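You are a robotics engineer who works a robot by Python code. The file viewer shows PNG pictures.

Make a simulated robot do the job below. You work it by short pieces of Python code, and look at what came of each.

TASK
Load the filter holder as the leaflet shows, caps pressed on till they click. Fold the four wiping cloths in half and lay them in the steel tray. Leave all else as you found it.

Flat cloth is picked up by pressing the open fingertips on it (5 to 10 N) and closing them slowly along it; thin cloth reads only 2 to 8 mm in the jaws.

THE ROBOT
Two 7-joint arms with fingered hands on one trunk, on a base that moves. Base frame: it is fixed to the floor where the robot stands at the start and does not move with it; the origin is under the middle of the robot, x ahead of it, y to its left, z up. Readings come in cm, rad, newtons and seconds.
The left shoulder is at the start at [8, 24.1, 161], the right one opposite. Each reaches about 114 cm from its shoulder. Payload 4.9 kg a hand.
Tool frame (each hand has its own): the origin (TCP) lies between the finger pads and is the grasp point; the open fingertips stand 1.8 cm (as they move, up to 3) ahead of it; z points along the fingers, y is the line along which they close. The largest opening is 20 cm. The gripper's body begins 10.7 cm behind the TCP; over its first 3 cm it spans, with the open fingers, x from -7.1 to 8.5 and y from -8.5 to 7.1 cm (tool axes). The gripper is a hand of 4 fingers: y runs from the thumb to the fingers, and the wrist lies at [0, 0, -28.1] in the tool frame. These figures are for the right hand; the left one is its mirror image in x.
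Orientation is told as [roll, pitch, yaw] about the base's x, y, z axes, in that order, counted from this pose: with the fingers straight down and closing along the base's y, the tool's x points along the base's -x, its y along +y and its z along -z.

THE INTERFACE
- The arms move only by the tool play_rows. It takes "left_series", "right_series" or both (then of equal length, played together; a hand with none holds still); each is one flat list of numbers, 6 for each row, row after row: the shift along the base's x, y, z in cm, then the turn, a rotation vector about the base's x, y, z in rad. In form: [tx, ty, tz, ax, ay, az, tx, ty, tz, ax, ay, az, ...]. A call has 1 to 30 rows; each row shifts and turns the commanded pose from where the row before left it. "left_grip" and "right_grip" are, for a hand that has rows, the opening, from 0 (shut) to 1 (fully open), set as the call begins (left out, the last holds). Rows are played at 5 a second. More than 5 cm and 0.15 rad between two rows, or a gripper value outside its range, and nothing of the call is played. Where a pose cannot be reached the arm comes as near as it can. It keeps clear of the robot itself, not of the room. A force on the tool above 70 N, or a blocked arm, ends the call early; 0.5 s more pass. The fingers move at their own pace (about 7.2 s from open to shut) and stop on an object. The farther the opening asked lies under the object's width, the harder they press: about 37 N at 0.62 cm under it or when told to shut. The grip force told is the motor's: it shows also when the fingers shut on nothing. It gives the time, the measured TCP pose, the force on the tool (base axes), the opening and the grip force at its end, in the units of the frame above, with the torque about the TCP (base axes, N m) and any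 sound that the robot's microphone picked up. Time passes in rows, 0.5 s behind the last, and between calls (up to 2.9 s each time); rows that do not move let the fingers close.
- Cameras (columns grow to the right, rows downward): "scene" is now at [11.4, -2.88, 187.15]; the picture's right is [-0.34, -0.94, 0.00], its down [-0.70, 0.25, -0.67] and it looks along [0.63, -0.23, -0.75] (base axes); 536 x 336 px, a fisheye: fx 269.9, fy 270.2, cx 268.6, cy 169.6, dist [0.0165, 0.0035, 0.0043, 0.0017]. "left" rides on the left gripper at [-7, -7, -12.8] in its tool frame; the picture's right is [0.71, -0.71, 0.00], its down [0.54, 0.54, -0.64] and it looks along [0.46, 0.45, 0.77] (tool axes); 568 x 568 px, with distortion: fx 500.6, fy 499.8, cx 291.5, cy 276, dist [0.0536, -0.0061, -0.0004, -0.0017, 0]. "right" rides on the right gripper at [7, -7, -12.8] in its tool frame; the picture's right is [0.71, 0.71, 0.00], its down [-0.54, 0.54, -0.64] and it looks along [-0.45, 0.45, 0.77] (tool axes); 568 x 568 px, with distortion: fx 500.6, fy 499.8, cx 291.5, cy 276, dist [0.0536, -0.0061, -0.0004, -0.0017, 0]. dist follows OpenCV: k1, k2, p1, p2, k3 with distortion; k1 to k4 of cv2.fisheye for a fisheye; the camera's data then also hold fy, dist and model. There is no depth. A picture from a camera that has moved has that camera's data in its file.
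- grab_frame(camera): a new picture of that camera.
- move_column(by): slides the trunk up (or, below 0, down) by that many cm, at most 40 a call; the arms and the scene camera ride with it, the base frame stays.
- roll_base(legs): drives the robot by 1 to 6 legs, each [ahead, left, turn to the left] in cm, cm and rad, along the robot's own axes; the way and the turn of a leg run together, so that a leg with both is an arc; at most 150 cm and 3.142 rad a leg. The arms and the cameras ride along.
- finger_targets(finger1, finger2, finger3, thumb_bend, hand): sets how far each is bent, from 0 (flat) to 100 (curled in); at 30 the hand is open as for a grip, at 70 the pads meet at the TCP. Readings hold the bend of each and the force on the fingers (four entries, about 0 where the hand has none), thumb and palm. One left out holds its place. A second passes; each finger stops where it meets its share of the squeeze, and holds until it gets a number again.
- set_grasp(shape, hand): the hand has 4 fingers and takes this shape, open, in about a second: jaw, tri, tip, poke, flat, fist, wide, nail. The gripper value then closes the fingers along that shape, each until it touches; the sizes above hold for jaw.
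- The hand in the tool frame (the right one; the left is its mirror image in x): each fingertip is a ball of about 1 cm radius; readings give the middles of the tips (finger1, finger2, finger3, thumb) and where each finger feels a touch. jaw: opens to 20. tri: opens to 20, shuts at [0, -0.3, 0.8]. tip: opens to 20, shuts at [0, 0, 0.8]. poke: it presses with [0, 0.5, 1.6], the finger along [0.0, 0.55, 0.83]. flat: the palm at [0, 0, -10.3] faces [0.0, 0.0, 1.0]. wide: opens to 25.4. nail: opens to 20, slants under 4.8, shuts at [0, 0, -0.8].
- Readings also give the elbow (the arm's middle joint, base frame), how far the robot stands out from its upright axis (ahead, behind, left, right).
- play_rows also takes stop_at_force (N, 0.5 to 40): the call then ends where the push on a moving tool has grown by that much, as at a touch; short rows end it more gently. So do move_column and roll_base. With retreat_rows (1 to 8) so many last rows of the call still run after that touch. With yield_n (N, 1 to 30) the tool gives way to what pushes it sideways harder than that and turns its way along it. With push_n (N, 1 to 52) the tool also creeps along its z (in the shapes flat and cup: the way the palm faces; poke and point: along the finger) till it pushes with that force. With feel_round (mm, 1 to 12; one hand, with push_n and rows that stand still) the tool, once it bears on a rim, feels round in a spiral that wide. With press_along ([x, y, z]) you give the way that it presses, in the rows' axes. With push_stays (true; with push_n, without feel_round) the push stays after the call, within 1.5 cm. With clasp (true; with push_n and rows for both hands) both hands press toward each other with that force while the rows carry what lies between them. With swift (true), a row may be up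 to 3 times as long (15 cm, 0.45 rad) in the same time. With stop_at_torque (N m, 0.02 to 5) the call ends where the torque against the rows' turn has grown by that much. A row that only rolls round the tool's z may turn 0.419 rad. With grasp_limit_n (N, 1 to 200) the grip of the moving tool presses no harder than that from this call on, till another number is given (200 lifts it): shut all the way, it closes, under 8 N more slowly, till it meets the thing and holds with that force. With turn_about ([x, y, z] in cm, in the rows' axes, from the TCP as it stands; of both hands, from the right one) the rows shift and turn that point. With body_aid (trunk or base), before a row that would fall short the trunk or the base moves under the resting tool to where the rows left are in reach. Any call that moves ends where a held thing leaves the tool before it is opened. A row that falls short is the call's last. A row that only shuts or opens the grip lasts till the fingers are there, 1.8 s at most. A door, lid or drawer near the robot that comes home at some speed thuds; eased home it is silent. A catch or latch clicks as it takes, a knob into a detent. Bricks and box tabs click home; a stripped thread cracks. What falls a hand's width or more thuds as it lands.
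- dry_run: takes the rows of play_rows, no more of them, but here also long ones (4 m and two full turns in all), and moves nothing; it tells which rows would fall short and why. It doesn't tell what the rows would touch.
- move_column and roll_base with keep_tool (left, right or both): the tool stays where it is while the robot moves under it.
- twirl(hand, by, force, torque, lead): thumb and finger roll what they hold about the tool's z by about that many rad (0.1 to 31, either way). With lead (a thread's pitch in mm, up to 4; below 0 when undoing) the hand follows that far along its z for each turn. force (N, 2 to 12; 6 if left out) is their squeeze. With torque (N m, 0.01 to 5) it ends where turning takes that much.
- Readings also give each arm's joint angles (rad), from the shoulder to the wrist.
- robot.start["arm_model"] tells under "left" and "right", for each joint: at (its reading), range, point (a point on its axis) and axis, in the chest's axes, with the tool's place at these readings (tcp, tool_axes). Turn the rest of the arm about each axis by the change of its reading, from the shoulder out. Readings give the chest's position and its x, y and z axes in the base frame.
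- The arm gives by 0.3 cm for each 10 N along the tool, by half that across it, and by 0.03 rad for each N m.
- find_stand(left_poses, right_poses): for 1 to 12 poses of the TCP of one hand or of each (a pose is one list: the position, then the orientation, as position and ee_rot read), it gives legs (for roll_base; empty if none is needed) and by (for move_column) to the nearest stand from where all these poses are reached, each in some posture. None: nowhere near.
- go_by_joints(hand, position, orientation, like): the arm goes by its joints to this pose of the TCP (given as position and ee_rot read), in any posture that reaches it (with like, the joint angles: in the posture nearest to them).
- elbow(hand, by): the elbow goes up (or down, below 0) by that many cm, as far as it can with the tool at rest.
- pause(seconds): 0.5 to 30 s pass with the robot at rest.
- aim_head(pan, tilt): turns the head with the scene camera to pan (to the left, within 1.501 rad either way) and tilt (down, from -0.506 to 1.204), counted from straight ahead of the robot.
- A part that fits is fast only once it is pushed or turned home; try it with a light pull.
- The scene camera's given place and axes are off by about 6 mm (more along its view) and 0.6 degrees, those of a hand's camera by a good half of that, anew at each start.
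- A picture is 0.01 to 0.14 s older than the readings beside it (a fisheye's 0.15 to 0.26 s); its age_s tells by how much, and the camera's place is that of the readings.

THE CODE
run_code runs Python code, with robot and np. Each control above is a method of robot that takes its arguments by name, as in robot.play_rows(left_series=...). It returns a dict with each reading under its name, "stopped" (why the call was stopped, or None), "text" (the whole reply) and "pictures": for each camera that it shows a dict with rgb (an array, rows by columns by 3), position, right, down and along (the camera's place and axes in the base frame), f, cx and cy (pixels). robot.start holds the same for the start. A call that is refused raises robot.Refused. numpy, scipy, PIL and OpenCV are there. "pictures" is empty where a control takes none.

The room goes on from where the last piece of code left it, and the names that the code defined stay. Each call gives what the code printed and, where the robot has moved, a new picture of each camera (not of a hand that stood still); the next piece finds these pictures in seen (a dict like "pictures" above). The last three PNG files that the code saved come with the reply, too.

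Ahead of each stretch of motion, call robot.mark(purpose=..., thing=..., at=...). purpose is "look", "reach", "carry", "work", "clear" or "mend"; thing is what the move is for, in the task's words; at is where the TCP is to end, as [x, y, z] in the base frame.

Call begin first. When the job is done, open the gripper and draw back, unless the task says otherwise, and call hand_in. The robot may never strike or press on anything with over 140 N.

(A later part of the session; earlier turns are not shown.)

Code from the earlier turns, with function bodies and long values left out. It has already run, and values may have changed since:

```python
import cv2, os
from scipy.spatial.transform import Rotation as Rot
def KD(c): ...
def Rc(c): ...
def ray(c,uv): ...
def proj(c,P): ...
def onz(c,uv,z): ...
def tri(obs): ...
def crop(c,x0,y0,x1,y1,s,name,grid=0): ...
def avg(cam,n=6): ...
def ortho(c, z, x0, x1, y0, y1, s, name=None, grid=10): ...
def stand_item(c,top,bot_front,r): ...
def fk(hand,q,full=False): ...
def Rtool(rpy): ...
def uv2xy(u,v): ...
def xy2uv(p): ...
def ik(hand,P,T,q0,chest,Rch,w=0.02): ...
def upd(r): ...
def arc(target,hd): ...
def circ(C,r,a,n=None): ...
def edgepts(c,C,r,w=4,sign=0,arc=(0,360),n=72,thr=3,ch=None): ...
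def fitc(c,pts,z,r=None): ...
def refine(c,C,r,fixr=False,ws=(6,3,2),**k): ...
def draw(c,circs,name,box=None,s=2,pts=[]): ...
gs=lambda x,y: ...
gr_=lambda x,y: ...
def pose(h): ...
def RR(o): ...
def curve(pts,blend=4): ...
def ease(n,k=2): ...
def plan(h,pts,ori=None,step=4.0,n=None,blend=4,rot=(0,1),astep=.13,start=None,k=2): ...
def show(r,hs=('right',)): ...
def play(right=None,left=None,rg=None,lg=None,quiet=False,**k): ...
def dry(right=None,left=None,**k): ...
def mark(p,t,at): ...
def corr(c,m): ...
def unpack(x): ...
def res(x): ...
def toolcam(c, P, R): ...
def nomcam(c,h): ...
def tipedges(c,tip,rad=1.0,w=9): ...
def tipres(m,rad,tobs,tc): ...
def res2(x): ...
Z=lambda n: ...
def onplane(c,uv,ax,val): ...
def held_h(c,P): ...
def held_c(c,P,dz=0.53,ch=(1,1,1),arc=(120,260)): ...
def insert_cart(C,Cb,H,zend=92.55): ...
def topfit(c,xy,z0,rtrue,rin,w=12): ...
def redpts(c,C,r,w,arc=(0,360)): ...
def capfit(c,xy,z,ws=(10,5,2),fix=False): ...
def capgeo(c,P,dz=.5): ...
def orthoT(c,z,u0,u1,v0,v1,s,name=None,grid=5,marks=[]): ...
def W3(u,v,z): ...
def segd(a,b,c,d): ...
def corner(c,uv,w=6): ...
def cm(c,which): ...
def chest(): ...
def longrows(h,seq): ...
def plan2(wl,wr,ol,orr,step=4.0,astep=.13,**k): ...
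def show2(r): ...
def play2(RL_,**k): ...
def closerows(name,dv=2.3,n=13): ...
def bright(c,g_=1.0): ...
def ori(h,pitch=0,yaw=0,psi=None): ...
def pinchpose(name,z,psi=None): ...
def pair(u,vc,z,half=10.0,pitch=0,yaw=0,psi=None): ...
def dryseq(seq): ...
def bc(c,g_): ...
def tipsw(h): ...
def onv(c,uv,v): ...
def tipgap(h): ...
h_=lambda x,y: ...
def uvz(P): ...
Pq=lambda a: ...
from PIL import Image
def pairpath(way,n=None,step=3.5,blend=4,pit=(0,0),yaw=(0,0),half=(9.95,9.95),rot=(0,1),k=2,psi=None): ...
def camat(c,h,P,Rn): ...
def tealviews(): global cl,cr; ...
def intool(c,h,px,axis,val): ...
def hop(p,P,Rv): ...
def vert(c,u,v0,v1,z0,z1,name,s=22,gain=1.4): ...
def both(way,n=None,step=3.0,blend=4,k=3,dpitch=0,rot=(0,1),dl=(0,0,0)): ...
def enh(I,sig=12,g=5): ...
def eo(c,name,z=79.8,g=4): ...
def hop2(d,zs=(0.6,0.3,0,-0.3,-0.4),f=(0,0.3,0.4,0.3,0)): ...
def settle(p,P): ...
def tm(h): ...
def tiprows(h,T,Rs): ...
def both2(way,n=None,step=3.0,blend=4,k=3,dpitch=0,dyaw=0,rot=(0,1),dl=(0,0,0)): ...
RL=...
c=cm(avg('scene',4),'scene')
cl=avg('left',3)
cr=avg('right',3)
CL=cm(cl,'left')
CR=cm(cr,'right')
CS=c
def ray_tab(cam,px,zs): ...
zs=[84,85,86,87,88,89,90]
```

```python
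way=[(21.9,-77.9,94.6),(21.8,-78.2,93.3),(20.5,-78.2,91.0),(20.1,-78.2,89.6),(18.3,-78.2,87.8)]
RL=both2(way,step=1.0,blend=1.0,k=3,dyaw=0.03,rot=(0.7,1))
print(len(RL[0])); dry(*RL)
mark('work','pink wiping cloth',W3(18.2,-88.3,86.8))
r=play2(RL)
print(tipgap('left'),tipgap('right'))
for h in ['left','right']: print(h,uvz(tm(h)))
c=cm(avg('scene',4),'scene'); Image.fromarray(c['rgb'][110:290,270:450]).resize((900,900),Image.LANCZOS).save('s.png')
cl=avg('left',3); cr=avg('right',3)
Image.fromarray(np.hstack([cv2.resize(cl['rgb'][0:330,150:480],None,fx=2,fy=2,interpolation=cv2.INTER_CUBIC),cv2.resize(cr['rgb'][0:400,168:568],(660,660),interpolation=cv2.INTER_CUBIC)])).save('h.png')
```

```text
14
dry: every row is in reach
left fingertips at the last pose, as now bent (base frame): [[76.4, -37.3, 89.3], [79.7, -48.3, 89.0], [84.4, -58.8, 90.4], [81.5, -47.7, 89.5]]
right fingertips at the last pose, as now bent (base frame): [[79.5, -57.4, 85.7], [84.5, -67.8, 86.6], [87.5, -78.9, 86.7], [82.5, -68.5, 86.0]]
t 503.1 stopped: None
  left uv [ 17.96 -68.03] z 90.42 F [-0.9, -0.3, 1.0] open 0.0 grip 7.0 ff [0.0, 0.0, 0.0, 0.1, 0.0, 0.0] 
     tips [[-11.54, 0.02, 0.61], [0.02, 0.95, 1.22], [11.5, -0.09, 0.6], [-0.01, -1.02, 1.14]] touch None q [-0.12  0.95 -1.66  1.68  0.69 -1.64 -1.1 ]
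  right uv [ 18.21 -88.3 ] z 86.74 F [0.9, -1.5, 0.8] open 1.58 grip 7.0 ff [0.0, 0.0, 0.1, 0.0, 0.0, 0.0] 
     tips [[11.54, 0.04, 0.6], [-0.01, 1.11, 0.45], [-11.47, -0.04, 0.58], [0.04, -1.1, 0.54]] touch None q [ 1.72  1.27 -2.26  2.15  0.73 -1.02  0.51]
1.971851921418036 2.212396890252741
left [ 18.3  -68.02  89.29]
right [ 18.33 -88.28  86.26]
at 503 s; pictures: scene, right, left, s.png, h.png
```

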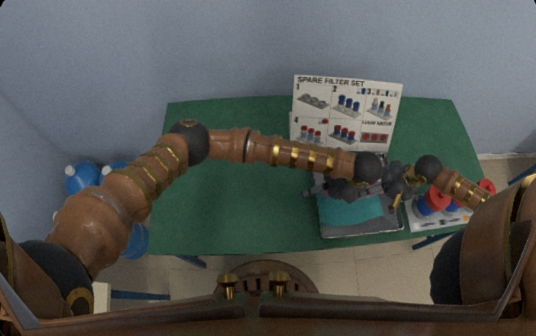

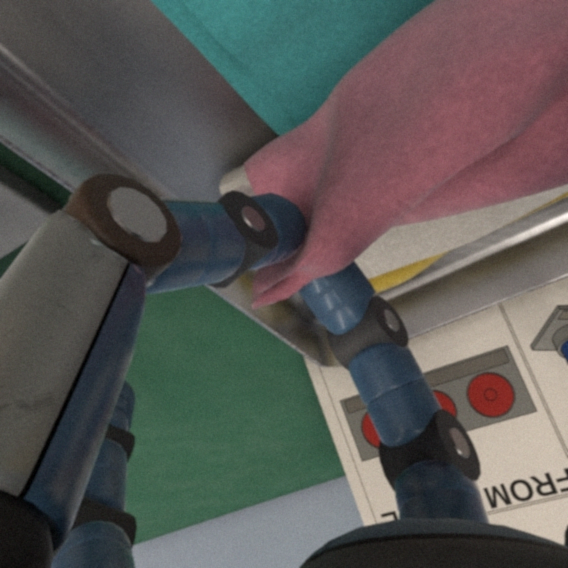

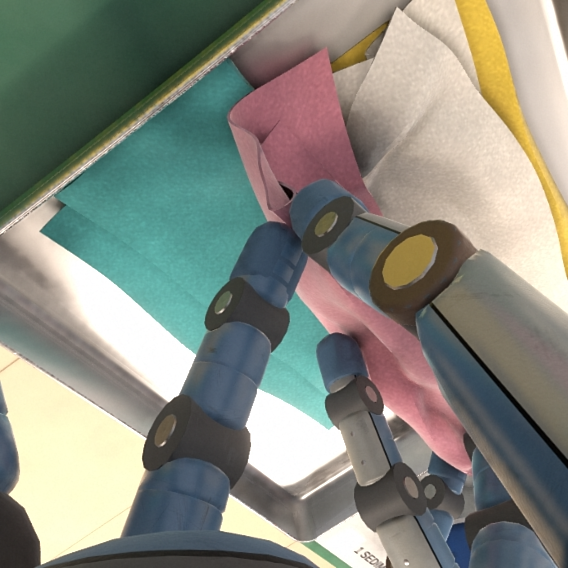

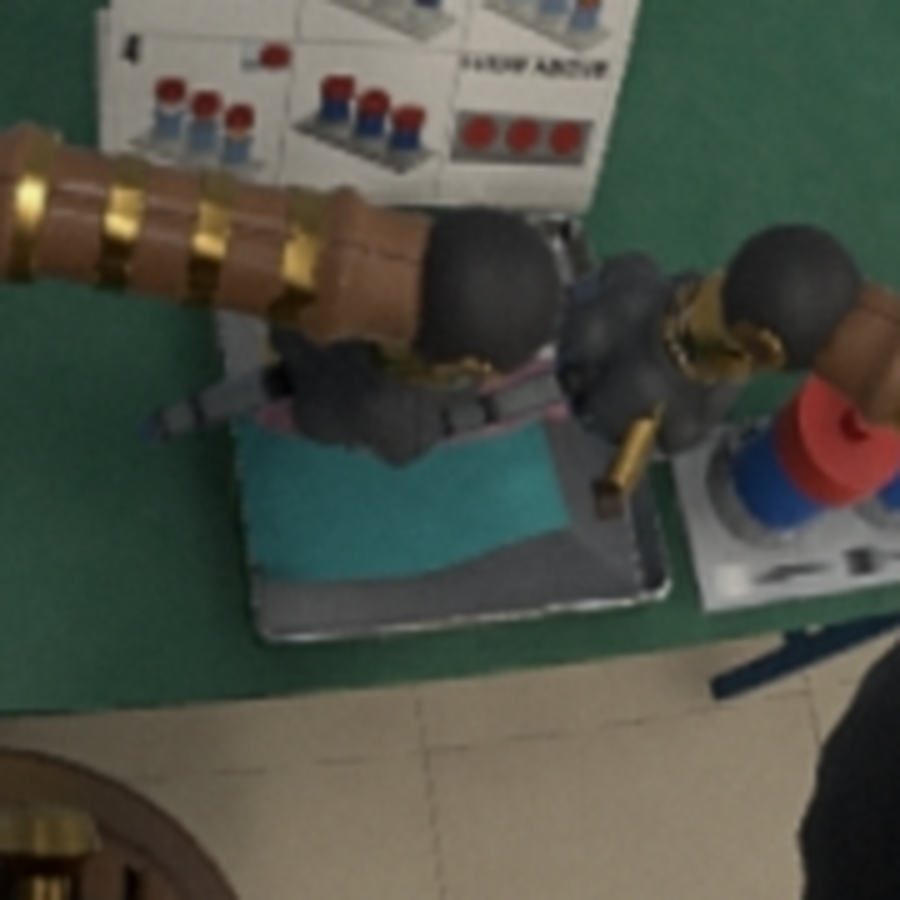

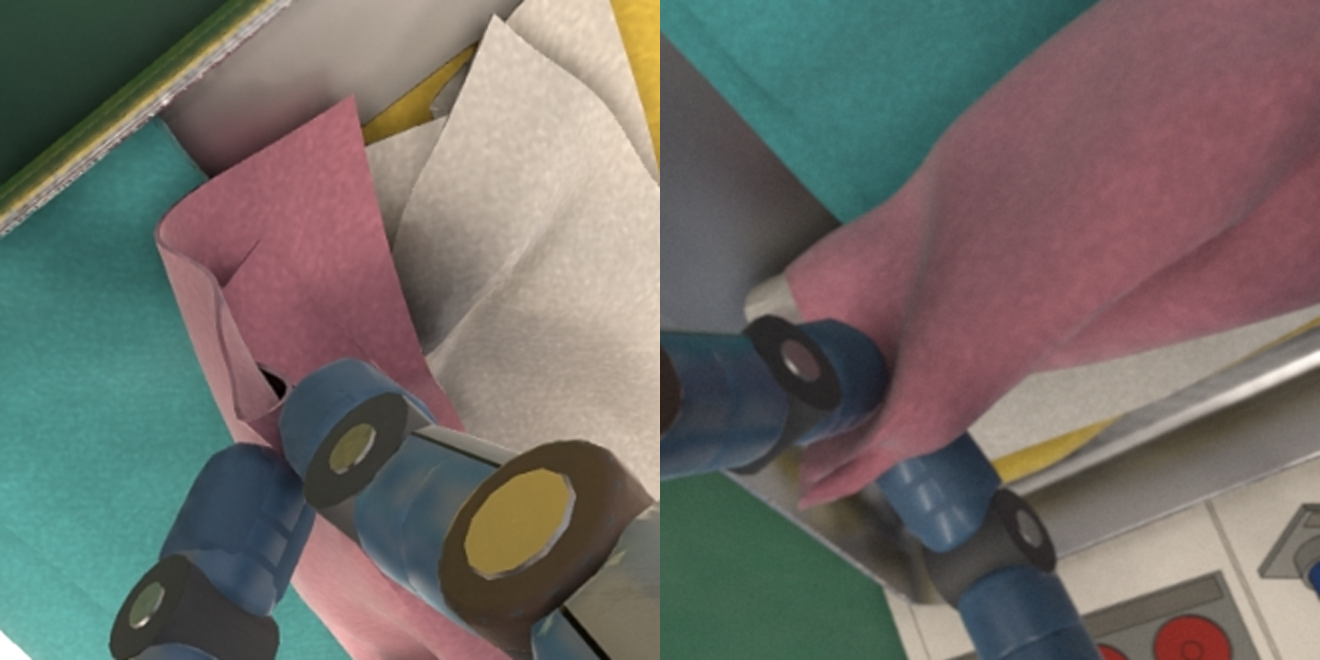

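```python
CL=cm(cl,'left'); CR=cm(cr,'right')
zs=[79.5,80.5,81,82,83]
for n,cam,px in [('Lbot',CL,(326.5,48)),('Ltop',CL,(280,120)),('Ltop2',CL,(262,142)),('Ledge',CL,(378,212)),('Lroll',CL,(229,115)),('Rbot',CR,(245,166))]:
    print(n,ray_tab(cam,px,zs).tolist())
cl=avg('left',8)
E=enh(cl['rgb'],g=4)
Image.fromarray(cv2.resize(E[20:260,200:440],None,fx=4,fy=4,interpolation=cv2.INTER_CUBIC)).save('h.png')
CL=cm(cl,'left'); c2=dict(CL); c2['rgb']=E
orthoT(c2,81,6,34,-95,-60,26,'o.png')
```

```text
Lbot [[23.9, -66.2, 79.5], [23.7, -66.0, 80.5], [23.7, -65.8, 81.0], [23.5, -65.6, 82.0], [23.3, -65.3, 83.0]]
Ltop [[20.3, -67.6, 79.5], [20.3, -67.2, 80.5], [20.3, -67.1, 81.0], [20.3, -66.8, 82.0], [20.2, -66.4, 83.0]]
Ltop2 [[19.0, -67.9, 79.5], [19.0, -67.6, 80.5], [19.0, -67.4, 81.0], [19.1, -67.1, 82.0], [19.1, -66.7, 83.0]]
Ledge [[21.9, -75.2, 79.5], [21.9, -74.6, 80.5], [21.8, -74.2, 81.0], [21.7, -73.6, 82.0], [21.6, -73.0, 83.0]]
Lroll [[18.5, -65.9, 79.5], [18.5, -65.6, 80.5], [18.5, -65.5, 81.0], [18.6, -65.3, 82.0], [18.7, -65.0, 83.0]]
Rbot [[19.3, -90.3, 79.5], [18.6, -89.9, 80.5], [18.2, -89.7, 81.0], [17.5, -89.3, 82.0], [16.8, -88.9, 83.0]]
at 503 s; pictures: h.png, o.png
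```

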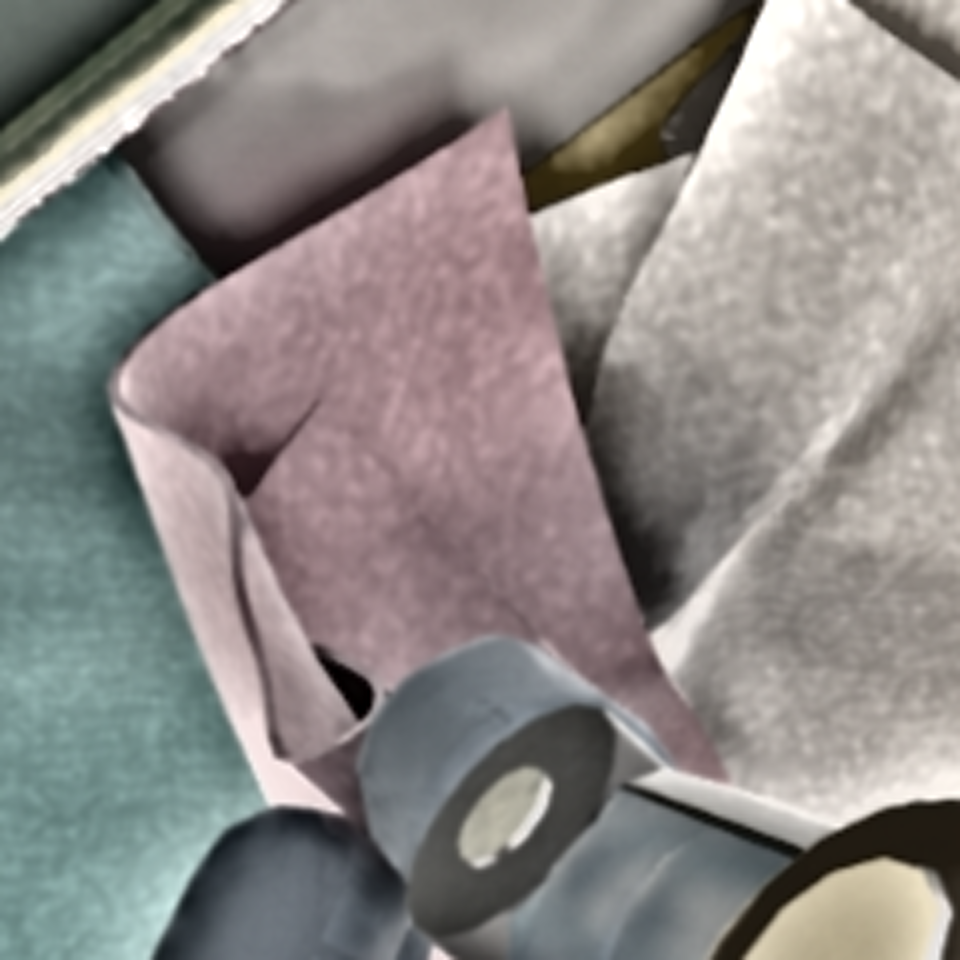

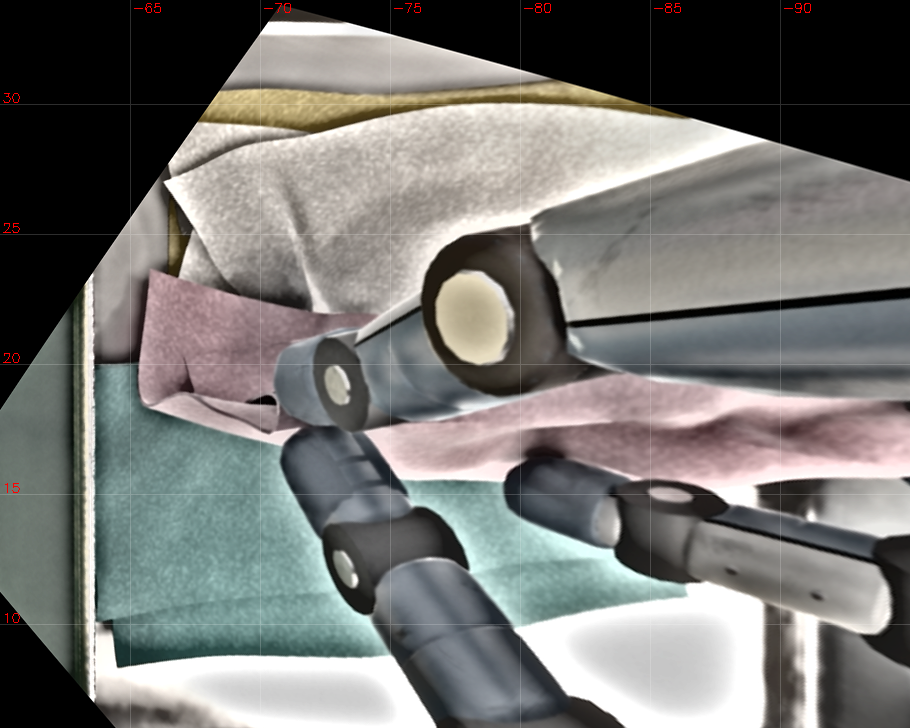

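```python
def two(WL,WR,step=1.0,k=3,n=None,dyaw=0,dpitch=0,rot=(0,1),smooth=1):
    A={'left':np.array([tm('left')]+[W3(*w) for w in WL]),'right':np.array([tm('right')]+[W3(*w) for w in WR])}
    seg=np.maximum(*[np.linalg.norm(np.diff(A[h],axis=0),axis=1) for h in A]); L=np.r_[0,np.cumsum(seg)]
    if n is None:
        n=1
        while np.diff(ease(n,k)).max()*L[-1]>step: n+=1
    s=ease(n,k); a=np.clip((s-rot[0])/(rot[1]-rot[0]),0,1); out=[]
    for h in('right','left'):
        T=np.array([np.interp(s*L[-1],L,A[h][:,j]) for j in range(3)]).T
        dy=dyaw[h] if isinstance(dyaw,dict) else dyaw; dp=dpitch[h] if isinstance(dpitch,dict) else dpitch
        out.append(tiprows(h,T,[Pq(dp*x)*Rot.from_euler('z',dy*x) for x in a]))
    return tuple(out)
WL=[(20.1,-68.0,91.3),(21.3,-67.8,92.3),(22.4,-67.7,92.4),(22.2,-67.7,91.3),(21.8,-67.7,90.0),(20.3,-67.7,88.3)]
WR=[(19.8,-88.3,88.0),(20.8,-88.1,89.1),(21.7,-88.0,89.2),(21.5,-88.0,88.3),(21.2,-88.0,87.2),(20.0,-88.0,85.9)]
RL=two(WL,WR,step=0.8,k=2)
print(len(RL[0])); dry(*RL)
mark('mend','pink wiping cloth',W3(19.9,-88.0,86.4))
r=play2(RL)
print(tipgap('left'),tipgap('right'))
for h in ['left','right']: print(h,uvz(tm(h)))
cl=avg('left',8); cr=avg('right',6)
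E=enh(cl['rgb'],g=4)
Image.fromarray(cv2.resize(E[20:260,180:420],None,fx=4,fy=4,interpolation=cv2.INTER_CUBIC)).save('h.png')
CL=cm(cl,'left'); c2=dict(CL); c2['rgb']=E
orthoT(c2,80.7,6,34,-95,-60,26,'o.png')
```

```text
15
dry: every row is in reach
left fingertips at the last pose, as now bent (base frame): [[78.4, -36.7, 88.3], [81.7, -47.7, 88.1], [86.3, -58.2, 89.4], [83.4, -47.1, 88.5]]
right fingertips at the last pose, as now bent (base frame): [[81.1, -56.9, 85.3], [86.1, -67.2, 86.3], [89.1, -78.4, 86.3], [84.1, -68.0, 85.6]]
t 506.5 stopped: None
  left uv [ 20.   -67.68] z 89.44 F [-0.6, -1.6, 2.3] open 0.0 grip 7.7 ff [0.0, 0.0, 0.0, 0.0, 0.1, 0.0] 
     tips [[-11.54, 0.02, 0.61], [0.02, 0.95, 1.22], [11.5, -0.09, 0.6], [-0.01, -1.02, 1.14]] touch None q [-0.1   0.95 -1.66  1.64  0.69 -1.6  -1.14]
  right uv [ 19.86 -88.01] z 86.43 F [0.4, -0.4, 0.0] open 1.58 grip 7.2 ff [0.0, 0.0, 0.1, 0.0, 0.0, 0.0] 
     tips [[11.54, 0.04, 0.6], [-0.01, 1.11, 0.45], [-11.47, -0.04, 0.58], [0.04, -1.1, 0.54]] touch None q [ 1.68  1.25 -2.24  2.12  0.74 -1.03  0.51]
1.971851921418036 2.212396890252741
left [ 20.33 -67.67  88.31]
right [ 19.99 -87.99  85.95]
at 507 s; pictures: scene, right, left, h.png, o.png
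```

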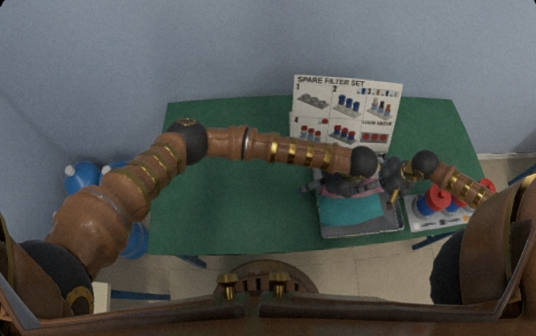

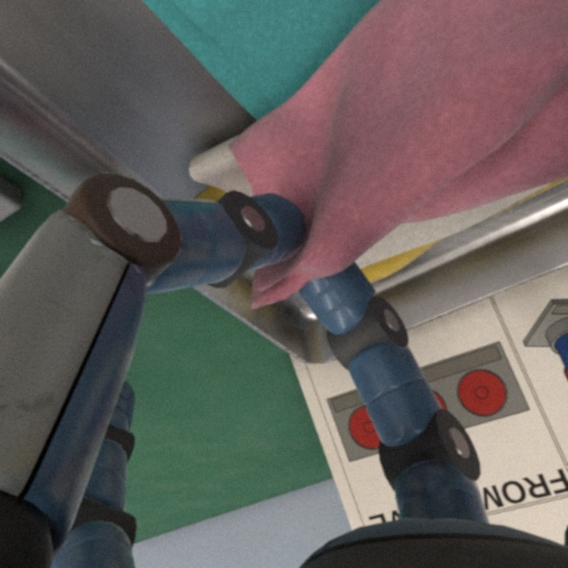

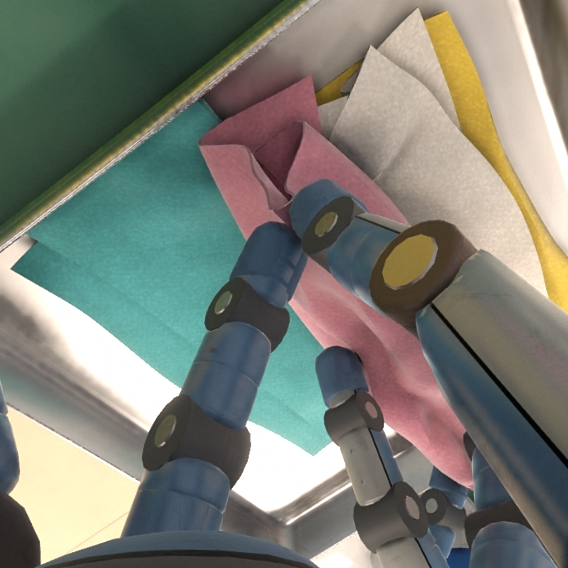

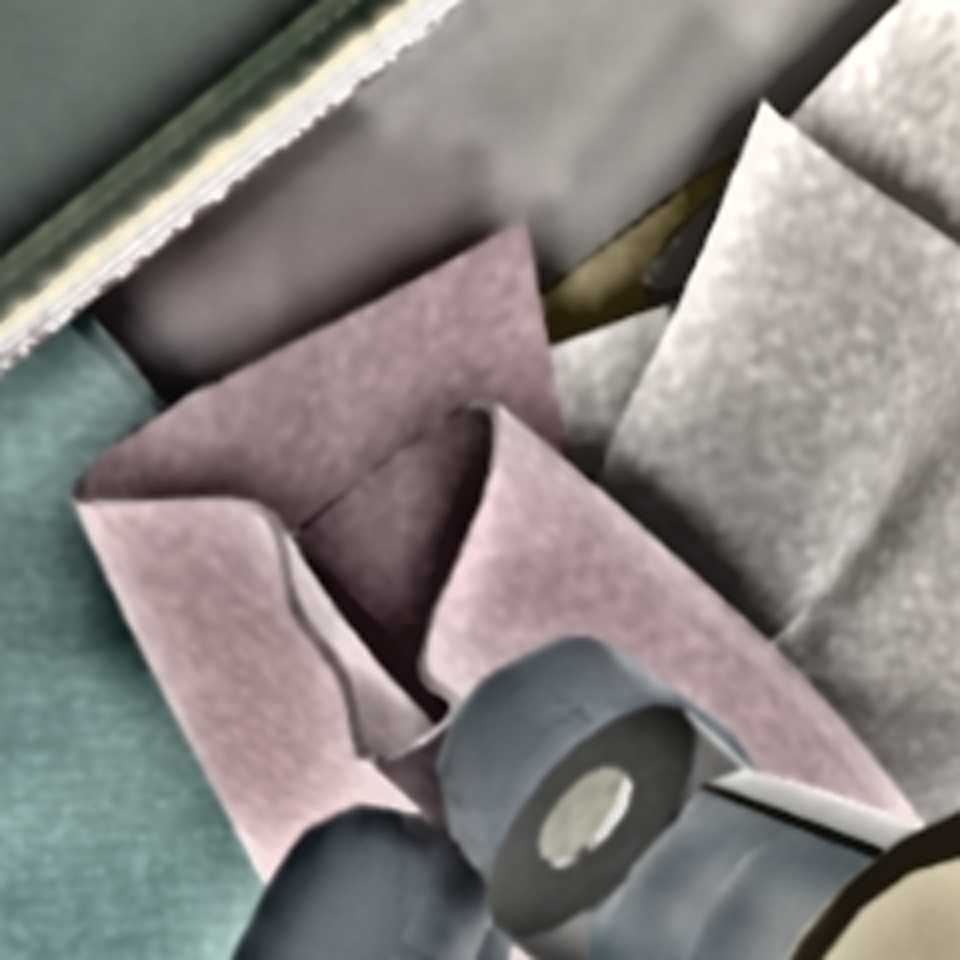

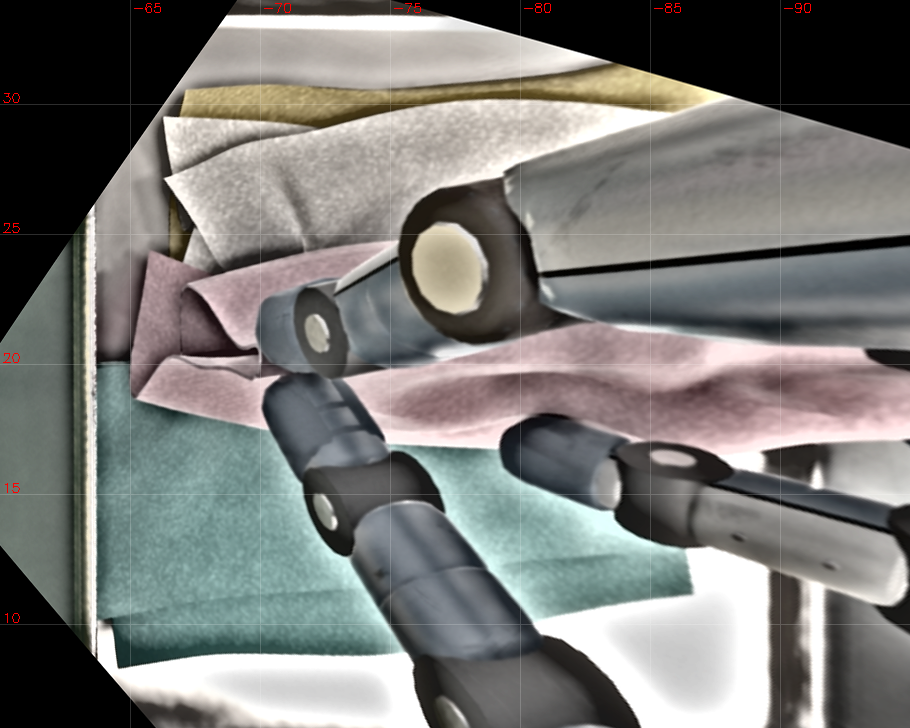

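```python
WL=[(21.2,-67.7,91.0),(21.9,-67.7,93.4),(22.5,-67.7,93.4)]
WR=[(20.7,-88.0,88.3),(21.4,-88.0,90.6),(22.0,-88.0,90.6)]
RL=two(WL,WR,step=1.0,k=2)
print(len(RL[0]))
mark('mend','pink wiping cloth',W3(21.9,-88.0,91.1))
r=play2(RL)
print(tipgap('left'),tipgap('right'))
for h in ['left','right']: print(h,uvz(tm(h)))
def look2():
    global cl,cr,CL,CR,CS
    cl=avg('left',8); cr=avg('right',6)
    E=enh(cl['rgb'],g=4); F=enh(cr['rgb'],g=4)
    Image.fromarray(np.hstack([cv2.resize(E[20:260,180:420],None,fx=3,fy=3,interpolation=cv2.INTER_CUBIC),cv2.resize(F[0:360,150:510],None,fx=2,fy=2,interpolation=cv2.INTER_CUBIC)])).save('h.png')
    CL=cm(cl,'left'); CR=cm(cr,'right'); c2=dict(CL); c2['rgb']=E
    orthoT(c2,80.7,6,34,-95,-60,26,'o.png')
look2()
```

```text
8
t 508.7 stopped: None
  left uv [ 22.15 -67.76] z 94.57 F [-0.5, -0.4, -0.2] open 0.0 grip 6.6 ff [0.0, 0.0, 0.0, 0.0, 0.0, 0.1] 
     tips [[-11.54, 0.02, 0.61], [0.02, 0.95, 1.22], [11.5, -0.09, 0.6], [-0.01, -1.02, 1.14]] touch None q [-0.09  1.   -1.6   1.68  0.75 -1.66 -1.17]
  right uv [ 21.89 -88.07] z 91.02 F [-0.3, 0.5, -1.4] open 1.58 grip 7.2 ff [0.1, 0.0, 0.0, 0.1, 0.1, 0.1] 
     tips [[11.54, 0.04, 0.6], [-0.01, 1.11, 0.45], [-11.47, -0.04, 0.58], [0.04, -1.1, 0.54]] touch None q [ 1.65  1.31 -2.16  2.16  0.83 -1.07  0.52]
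1.971851921418036 2.212396890252741
left [ 22.48 -67.75  93.44]
right [ 22.01 -88.04  90.54]
at 509 s; pictures: scene, right, left, h.png, o.png
```

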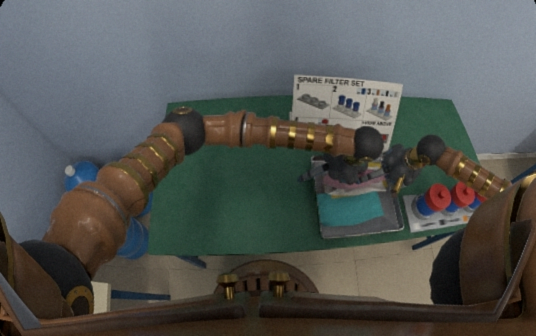

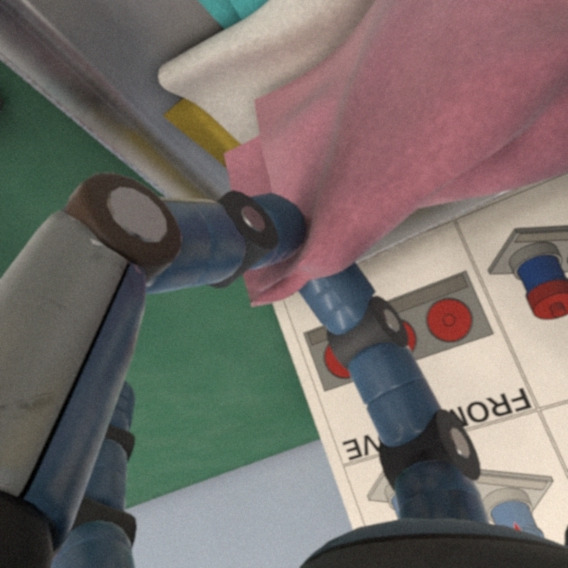

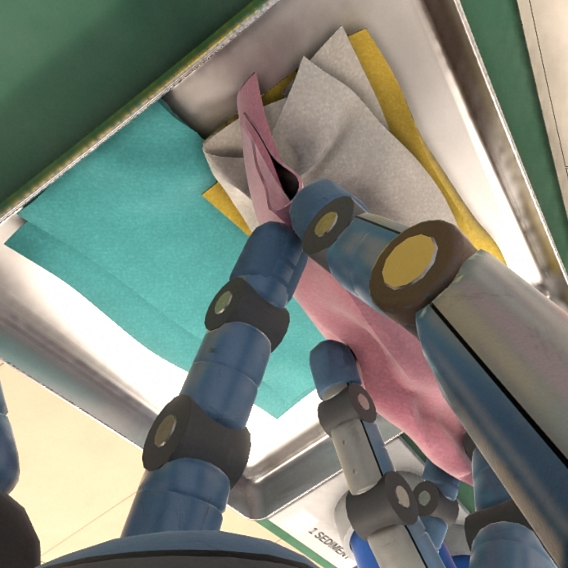

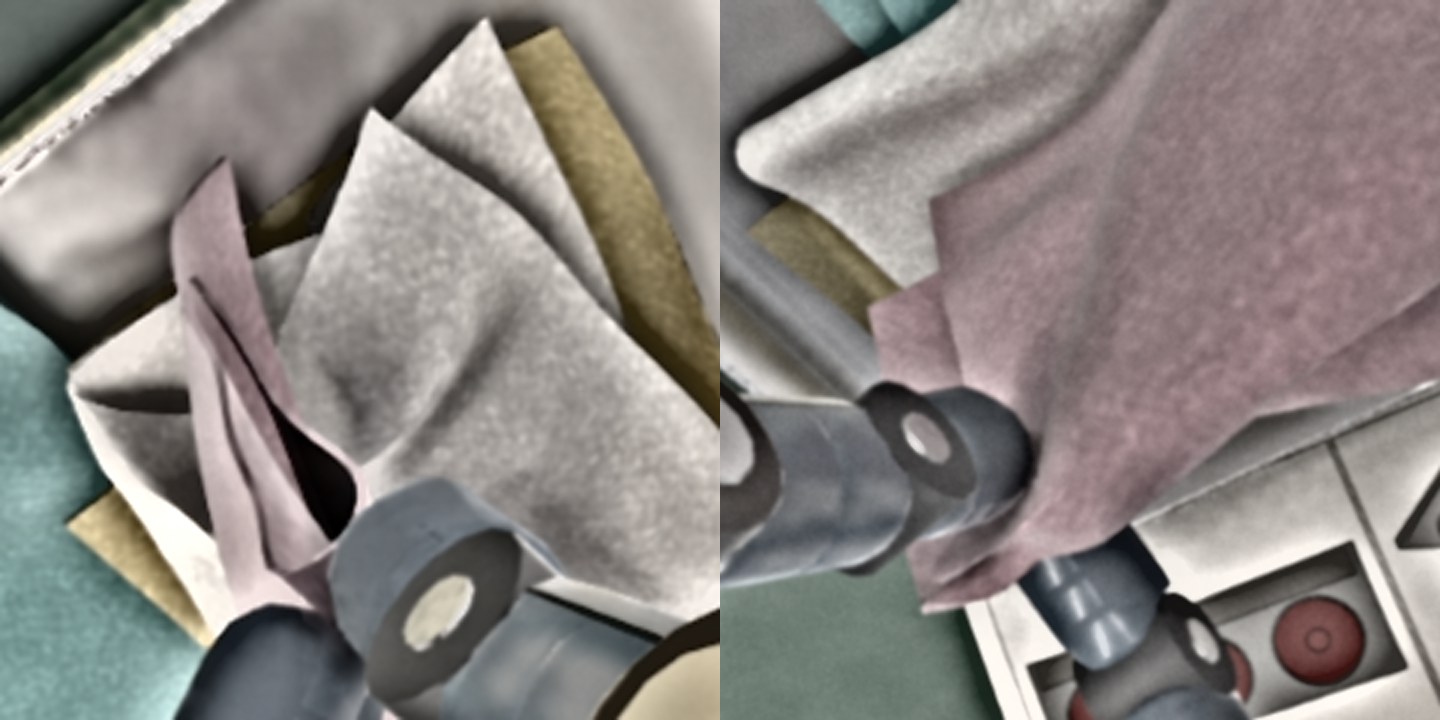

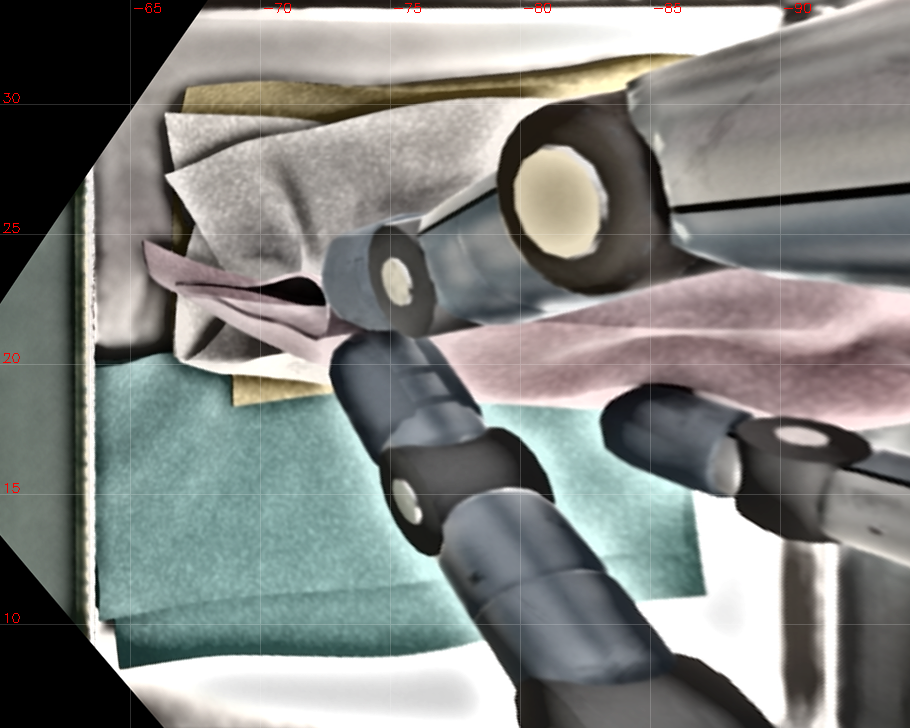

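```python
WL=[(22.4,-67.6,92.4),(21.9,-67.5,91.3),(20.8,-67.5,90.3),(19.2,-67.5,88.7)]
WR=[(21.5,-87.9,89.5),(21.1,-87.8,88.4),(20.1,-87.8,87.4),(18.9,-87.8,86.1)]
RL=two(WL,WR,step=0.8,k=2)
print(len(RL[0]))
mark('work','pink wiping cloth',W3(18.8,-87.8,86.6))
r=play2(RL)
print(tipgap('left'),tipgap('right'))
for h in ['left','right']: print(h,uvz(tm(h)))
look2()
```

```text
10
t 511.3 stopped: None
  left uv [ 18.74 -67.57] z 89.75 F [-1.4, -1.0, 1.5] open 0.0 grip 7.1 ff [0.1, 0.1, 0.0, 0.0, 0.0, 0.1] 
     tips [[-11.54, 0.02, 0.61], [0.02, 0.95, 1.22], [11.5, -0.09, 0.6], [-0.01, -1.02, 1.14]] touch None q [-0.1   0.94 -1.66  1.67  0.68 -1.62 -1.13]
  right uv [ 18.83 -87.84] z 86.56 F [1.9, -0.9, 1.8] open 1.58 grip 6.6 ff [0.0, 0.1, 0.0, 0.0, 0.0, 0.0] 
     tips [[11.54, 0.04, 0.6], [-0.01, 1.11, 0.45], [-11.47, -0.04, 0.58], [0.04, -1.1, 0.54]] touch None q [ 1.7   1.25 -2.25  2.14  0.73 -1.03  0.52]
1.971851921418036 2.212396890252741
left [ 19.06 -67.55  88.62]
right [ 18.95 -87.82  86.08]
at 511 s; pictures: scene, right, left, h.png, o.png
```

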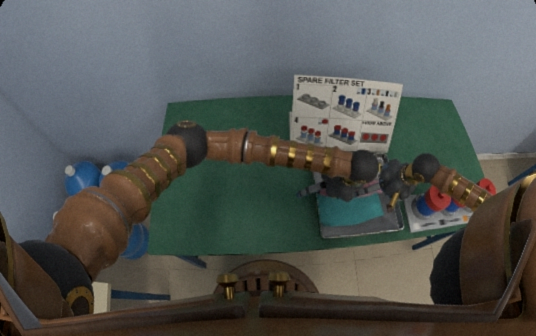

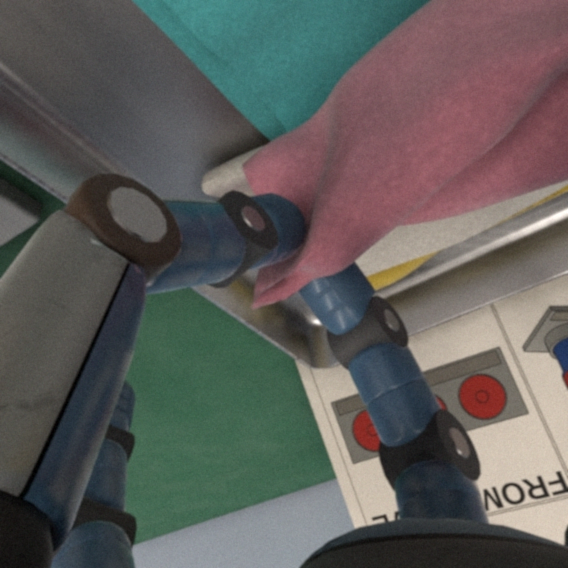

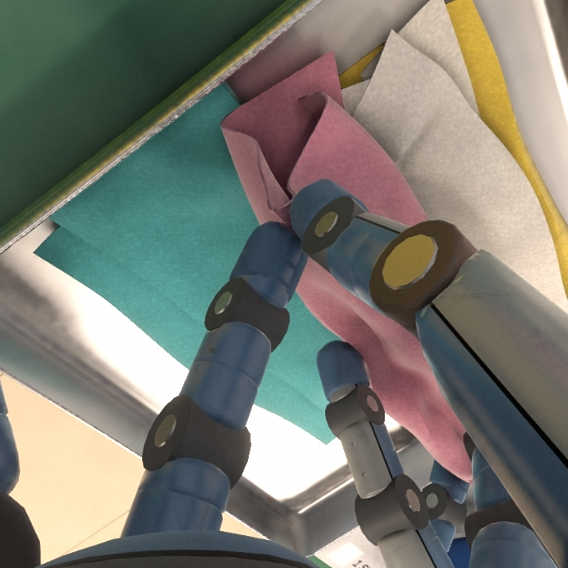

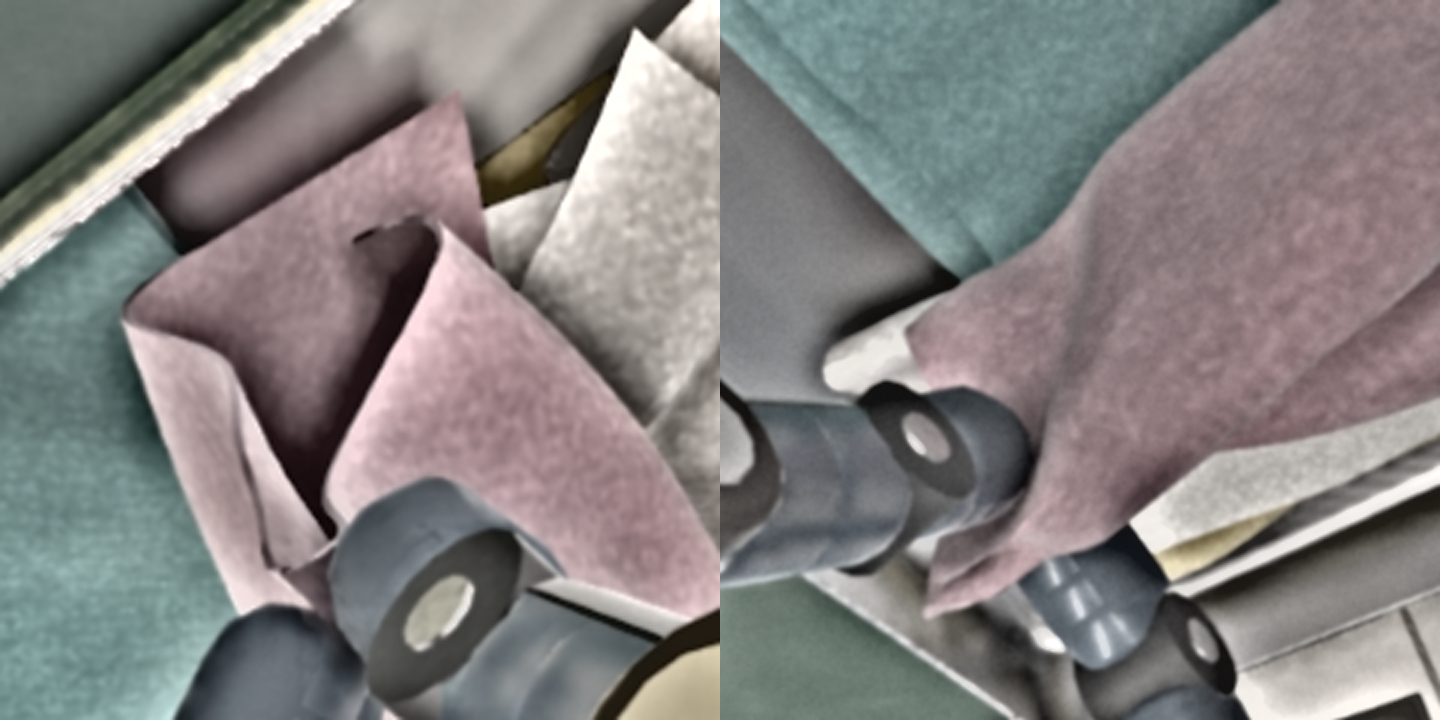

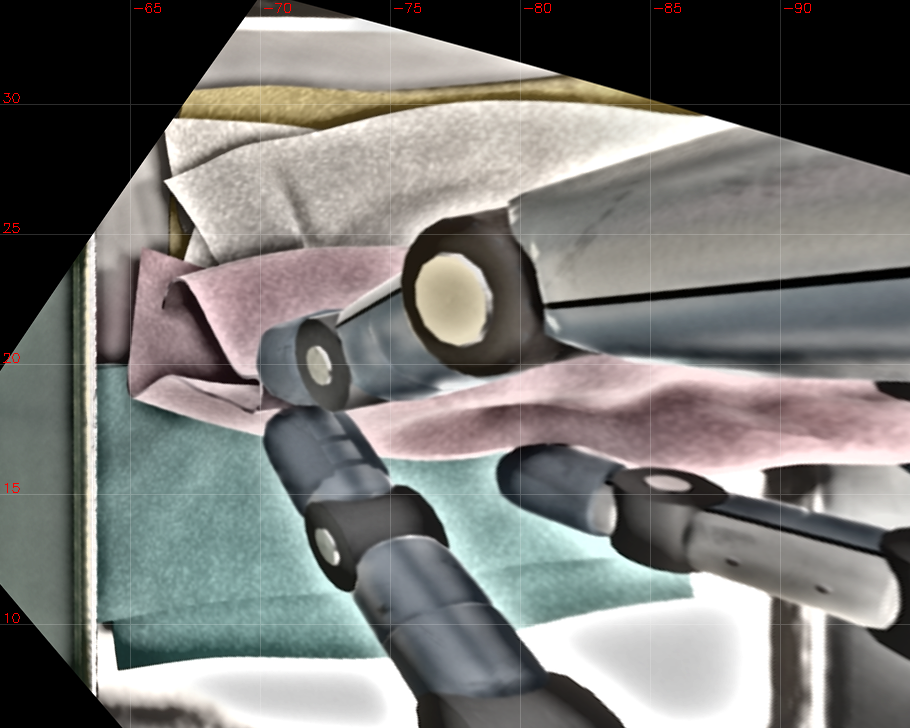

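```python
WL=[(16.2,-67.5,88.6)]
WR=[(16.9,-87.8,86.1)]
RL=two(WL,WR,step=0.8,k=2,dyaw=0.02)
print(len(RL[0]))
mark('work','pink wiping cloth',W3(16.8,-87.8,86.6))
r=play2(RL)
print(tipgap('left'),tipgap('right'))
for h in ['left','right']: print(h,uvz(tm(h)))
look2()
```

```text
6
t 512.9 stopped: None
  left uv [ 15.94 -67.43] z 89.79 F [-0.3, -0.9, 1.0] open 0.0 grip 6.7 ff [0.0, 0.1, 0.0, 0.1, 0.0, 0.1] 
     tips [[-11.54, 0.02, 0.61], [0.02, 0.95, 1.22], [11.5, -0.09, 0.6], [-0.01, -1.02, 1.14]] touch None q [-0.11  0.92 -1.67  1.71  0.67 -1.66 -1.06]
  right uv [ 16.72 -87.78] z 86.55 F [0.5, -0.6, 1.0] open 1.58 grip 6.5 ff [0.0, 0.0, 0.0, 0.0, 0.0, 0.0] 
     tips [[11.54, 0.04, 0.6], [-0.01, 1.11, 0.45], [-11.47, -0.04, 0.58], [0.04, -1.1, 0.54]] touch None q [ 1.74  1.27 -2.29  2.17  0.71 -1.01  0.5 ]
1.971851921418036 2.212396890252741
left [ 16.26 -67.41  88.66]
right [ 16.84 -87.76  86.07]
at 513 s; pictures: scene, right, left, h.png, o.png
```

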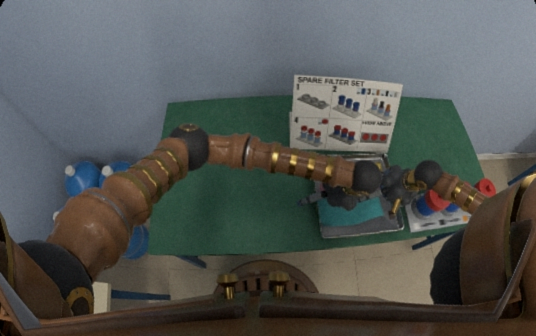

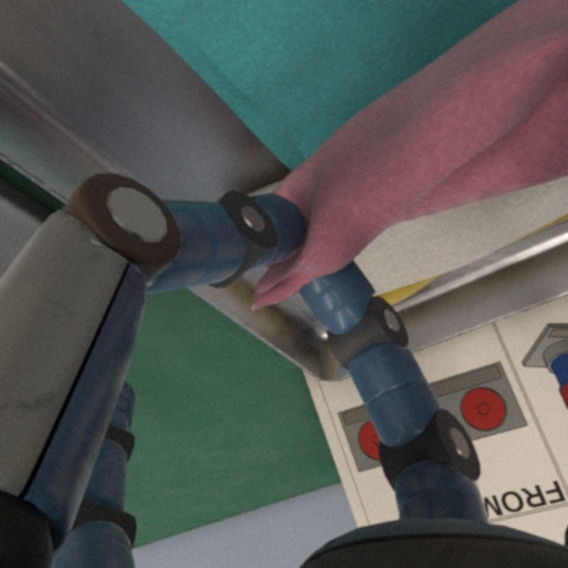

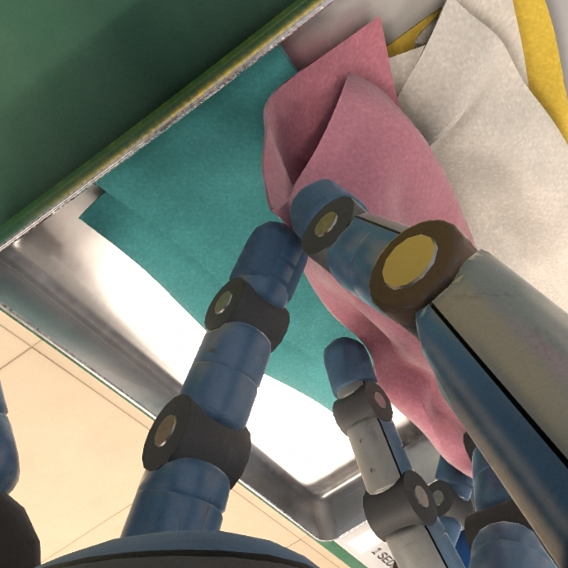

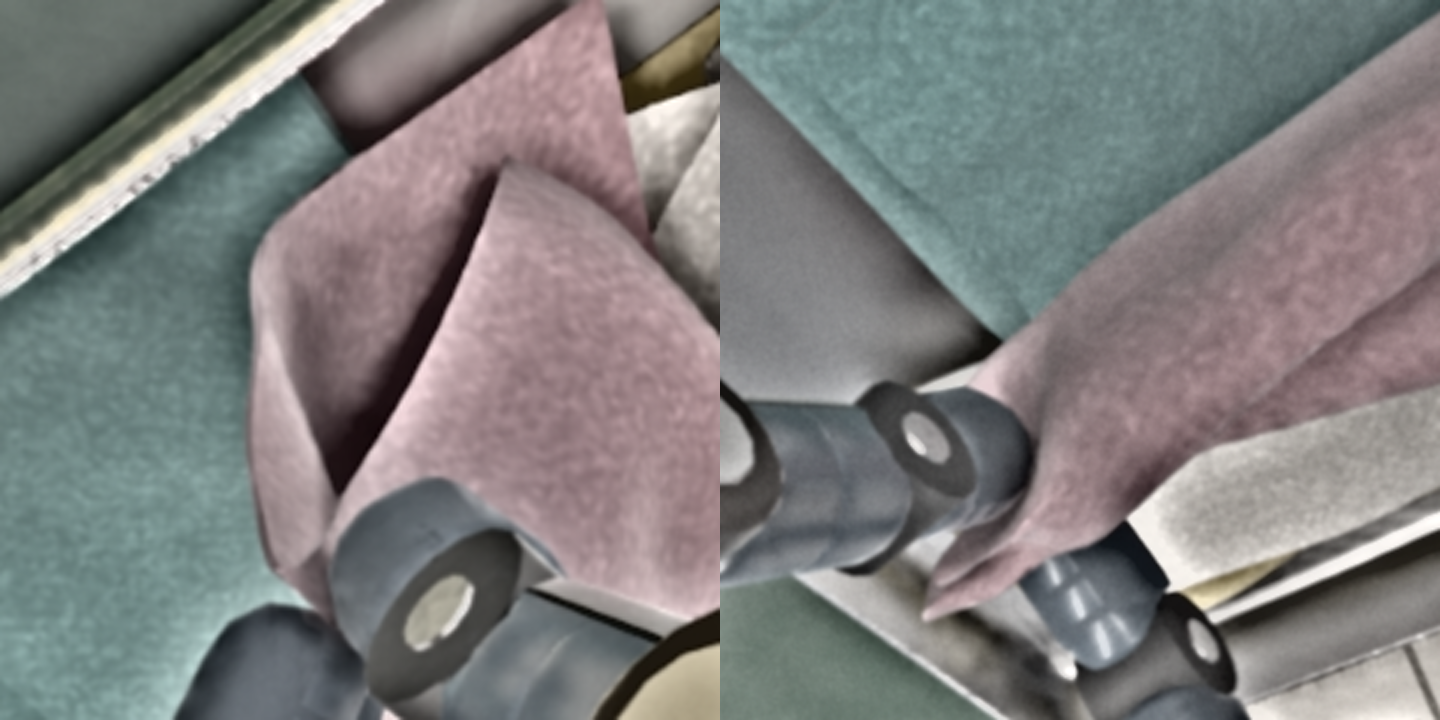

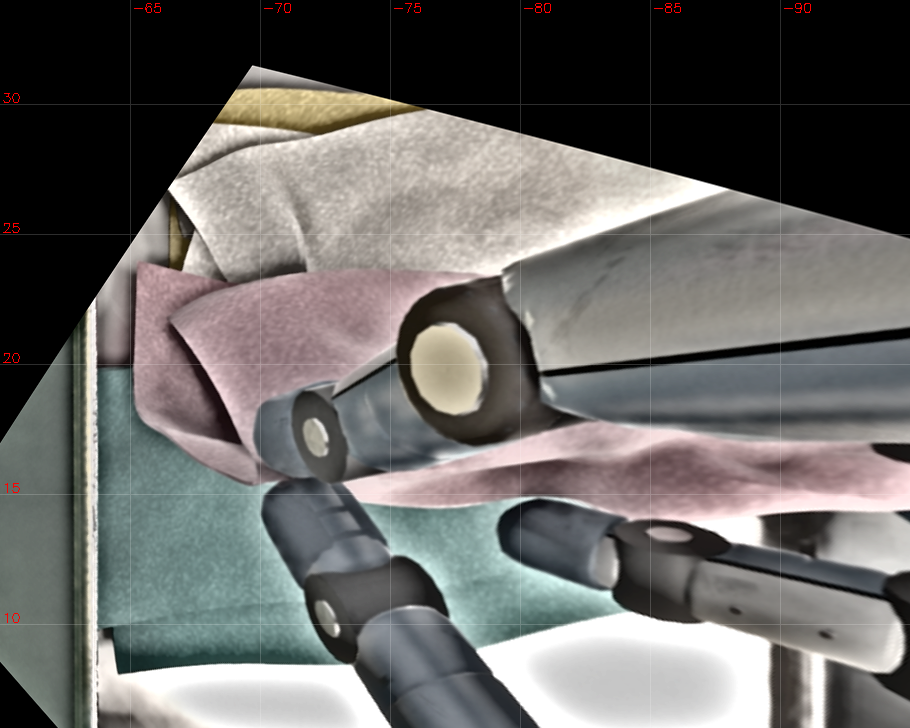

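```python
WL=[(14.8,-67.4,86.9),(13.4,-67.4,84.6),(12.6,-67.4,82.2)]
WR=[(15.9,-87.7,84.9),(15.1,-87.6,83.6),(14.7,-87.6,82.3)]
RL=two(WL,WR,step=1.0,k=2,dyaw=0.06)
print(len(RL[0])); dry(*RL)
mark('work','pink wiping cloth',W3(14.6,-87.6,82.8))
r=play2(RL)
print(tipgap('left'),tipgap('right'))
for h in ['left','right']: print(h,uvz(tm(h)),np.round([uvz(t) for t in tipsw(h)],1).tolist())
look2()
```

```text
10
dry: every row is in reach
left fingertips at the last pose, as now bent (base frame): [[69.9, -37.8, 82.2], [74.1, -48.6, 82.0], [79.5, -58.7, 83.3], [75.7, -47.8, 82.4]]
right fingertips at the last pose, as now bent (base frame): [[75.0, -57.6, 81.7], [80.7, -67.5, 82.7], [84.7, -78.4, 82.8], [78.8, -68.4, 82.1]]
t 515.6 stopped: None
  left uv [ 12.26 -67.44] z 83.3 F [-0.6, -0.9, 2.5] open 0.0 grip 7.0 ff [0.0, 0.0, 0.1, 0.0, 0.1, 0.0] 
     tips [[-11.54, 0.02, 0.61], [0.02, 0.95, 1.22], [11.5, -0.09, 0.6], [-0.01, -1.02, 1.14]] touch None q [-0.15  0.83 -1.72  1.63  0.59 -1.6  -0.97]
  right uv [ 14.56 -87.63] z 82.89 F [1.5, -0.3, 0.6] open 1.58 grip 7.2 ff [0.1, 0.0, 0.0, 0.0, 0.0, 0.0] 
     tips [[11.54, 0.04, 0.6], [0.07, 1.04, 0.44], [-11.47, -0.04, 0.58], [0.04, -1.1, 0.54]] touch None q [ 1.72  1.29 -2.4   2.13  0.63 -0.9   0.52]
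1.971851921418036 2.142545215392198
left [ 12.58 -67.4   82.17] [[9.0, -56.4, 82.2], [11.7, -67.7, 81.9], [15.8, -78.4, 83.3], [13.5, -67.1, 82.4]]
right [ 14.64 -87.57  82.41] [[11.4, -76.6, 81.8], [15.6, -87.2, 82.7], [18.0, -98.6, 82.8], [13.7, -87.9, 82.1]]
at 516 s; pictures: scene, right, left, h.png, o.png
```

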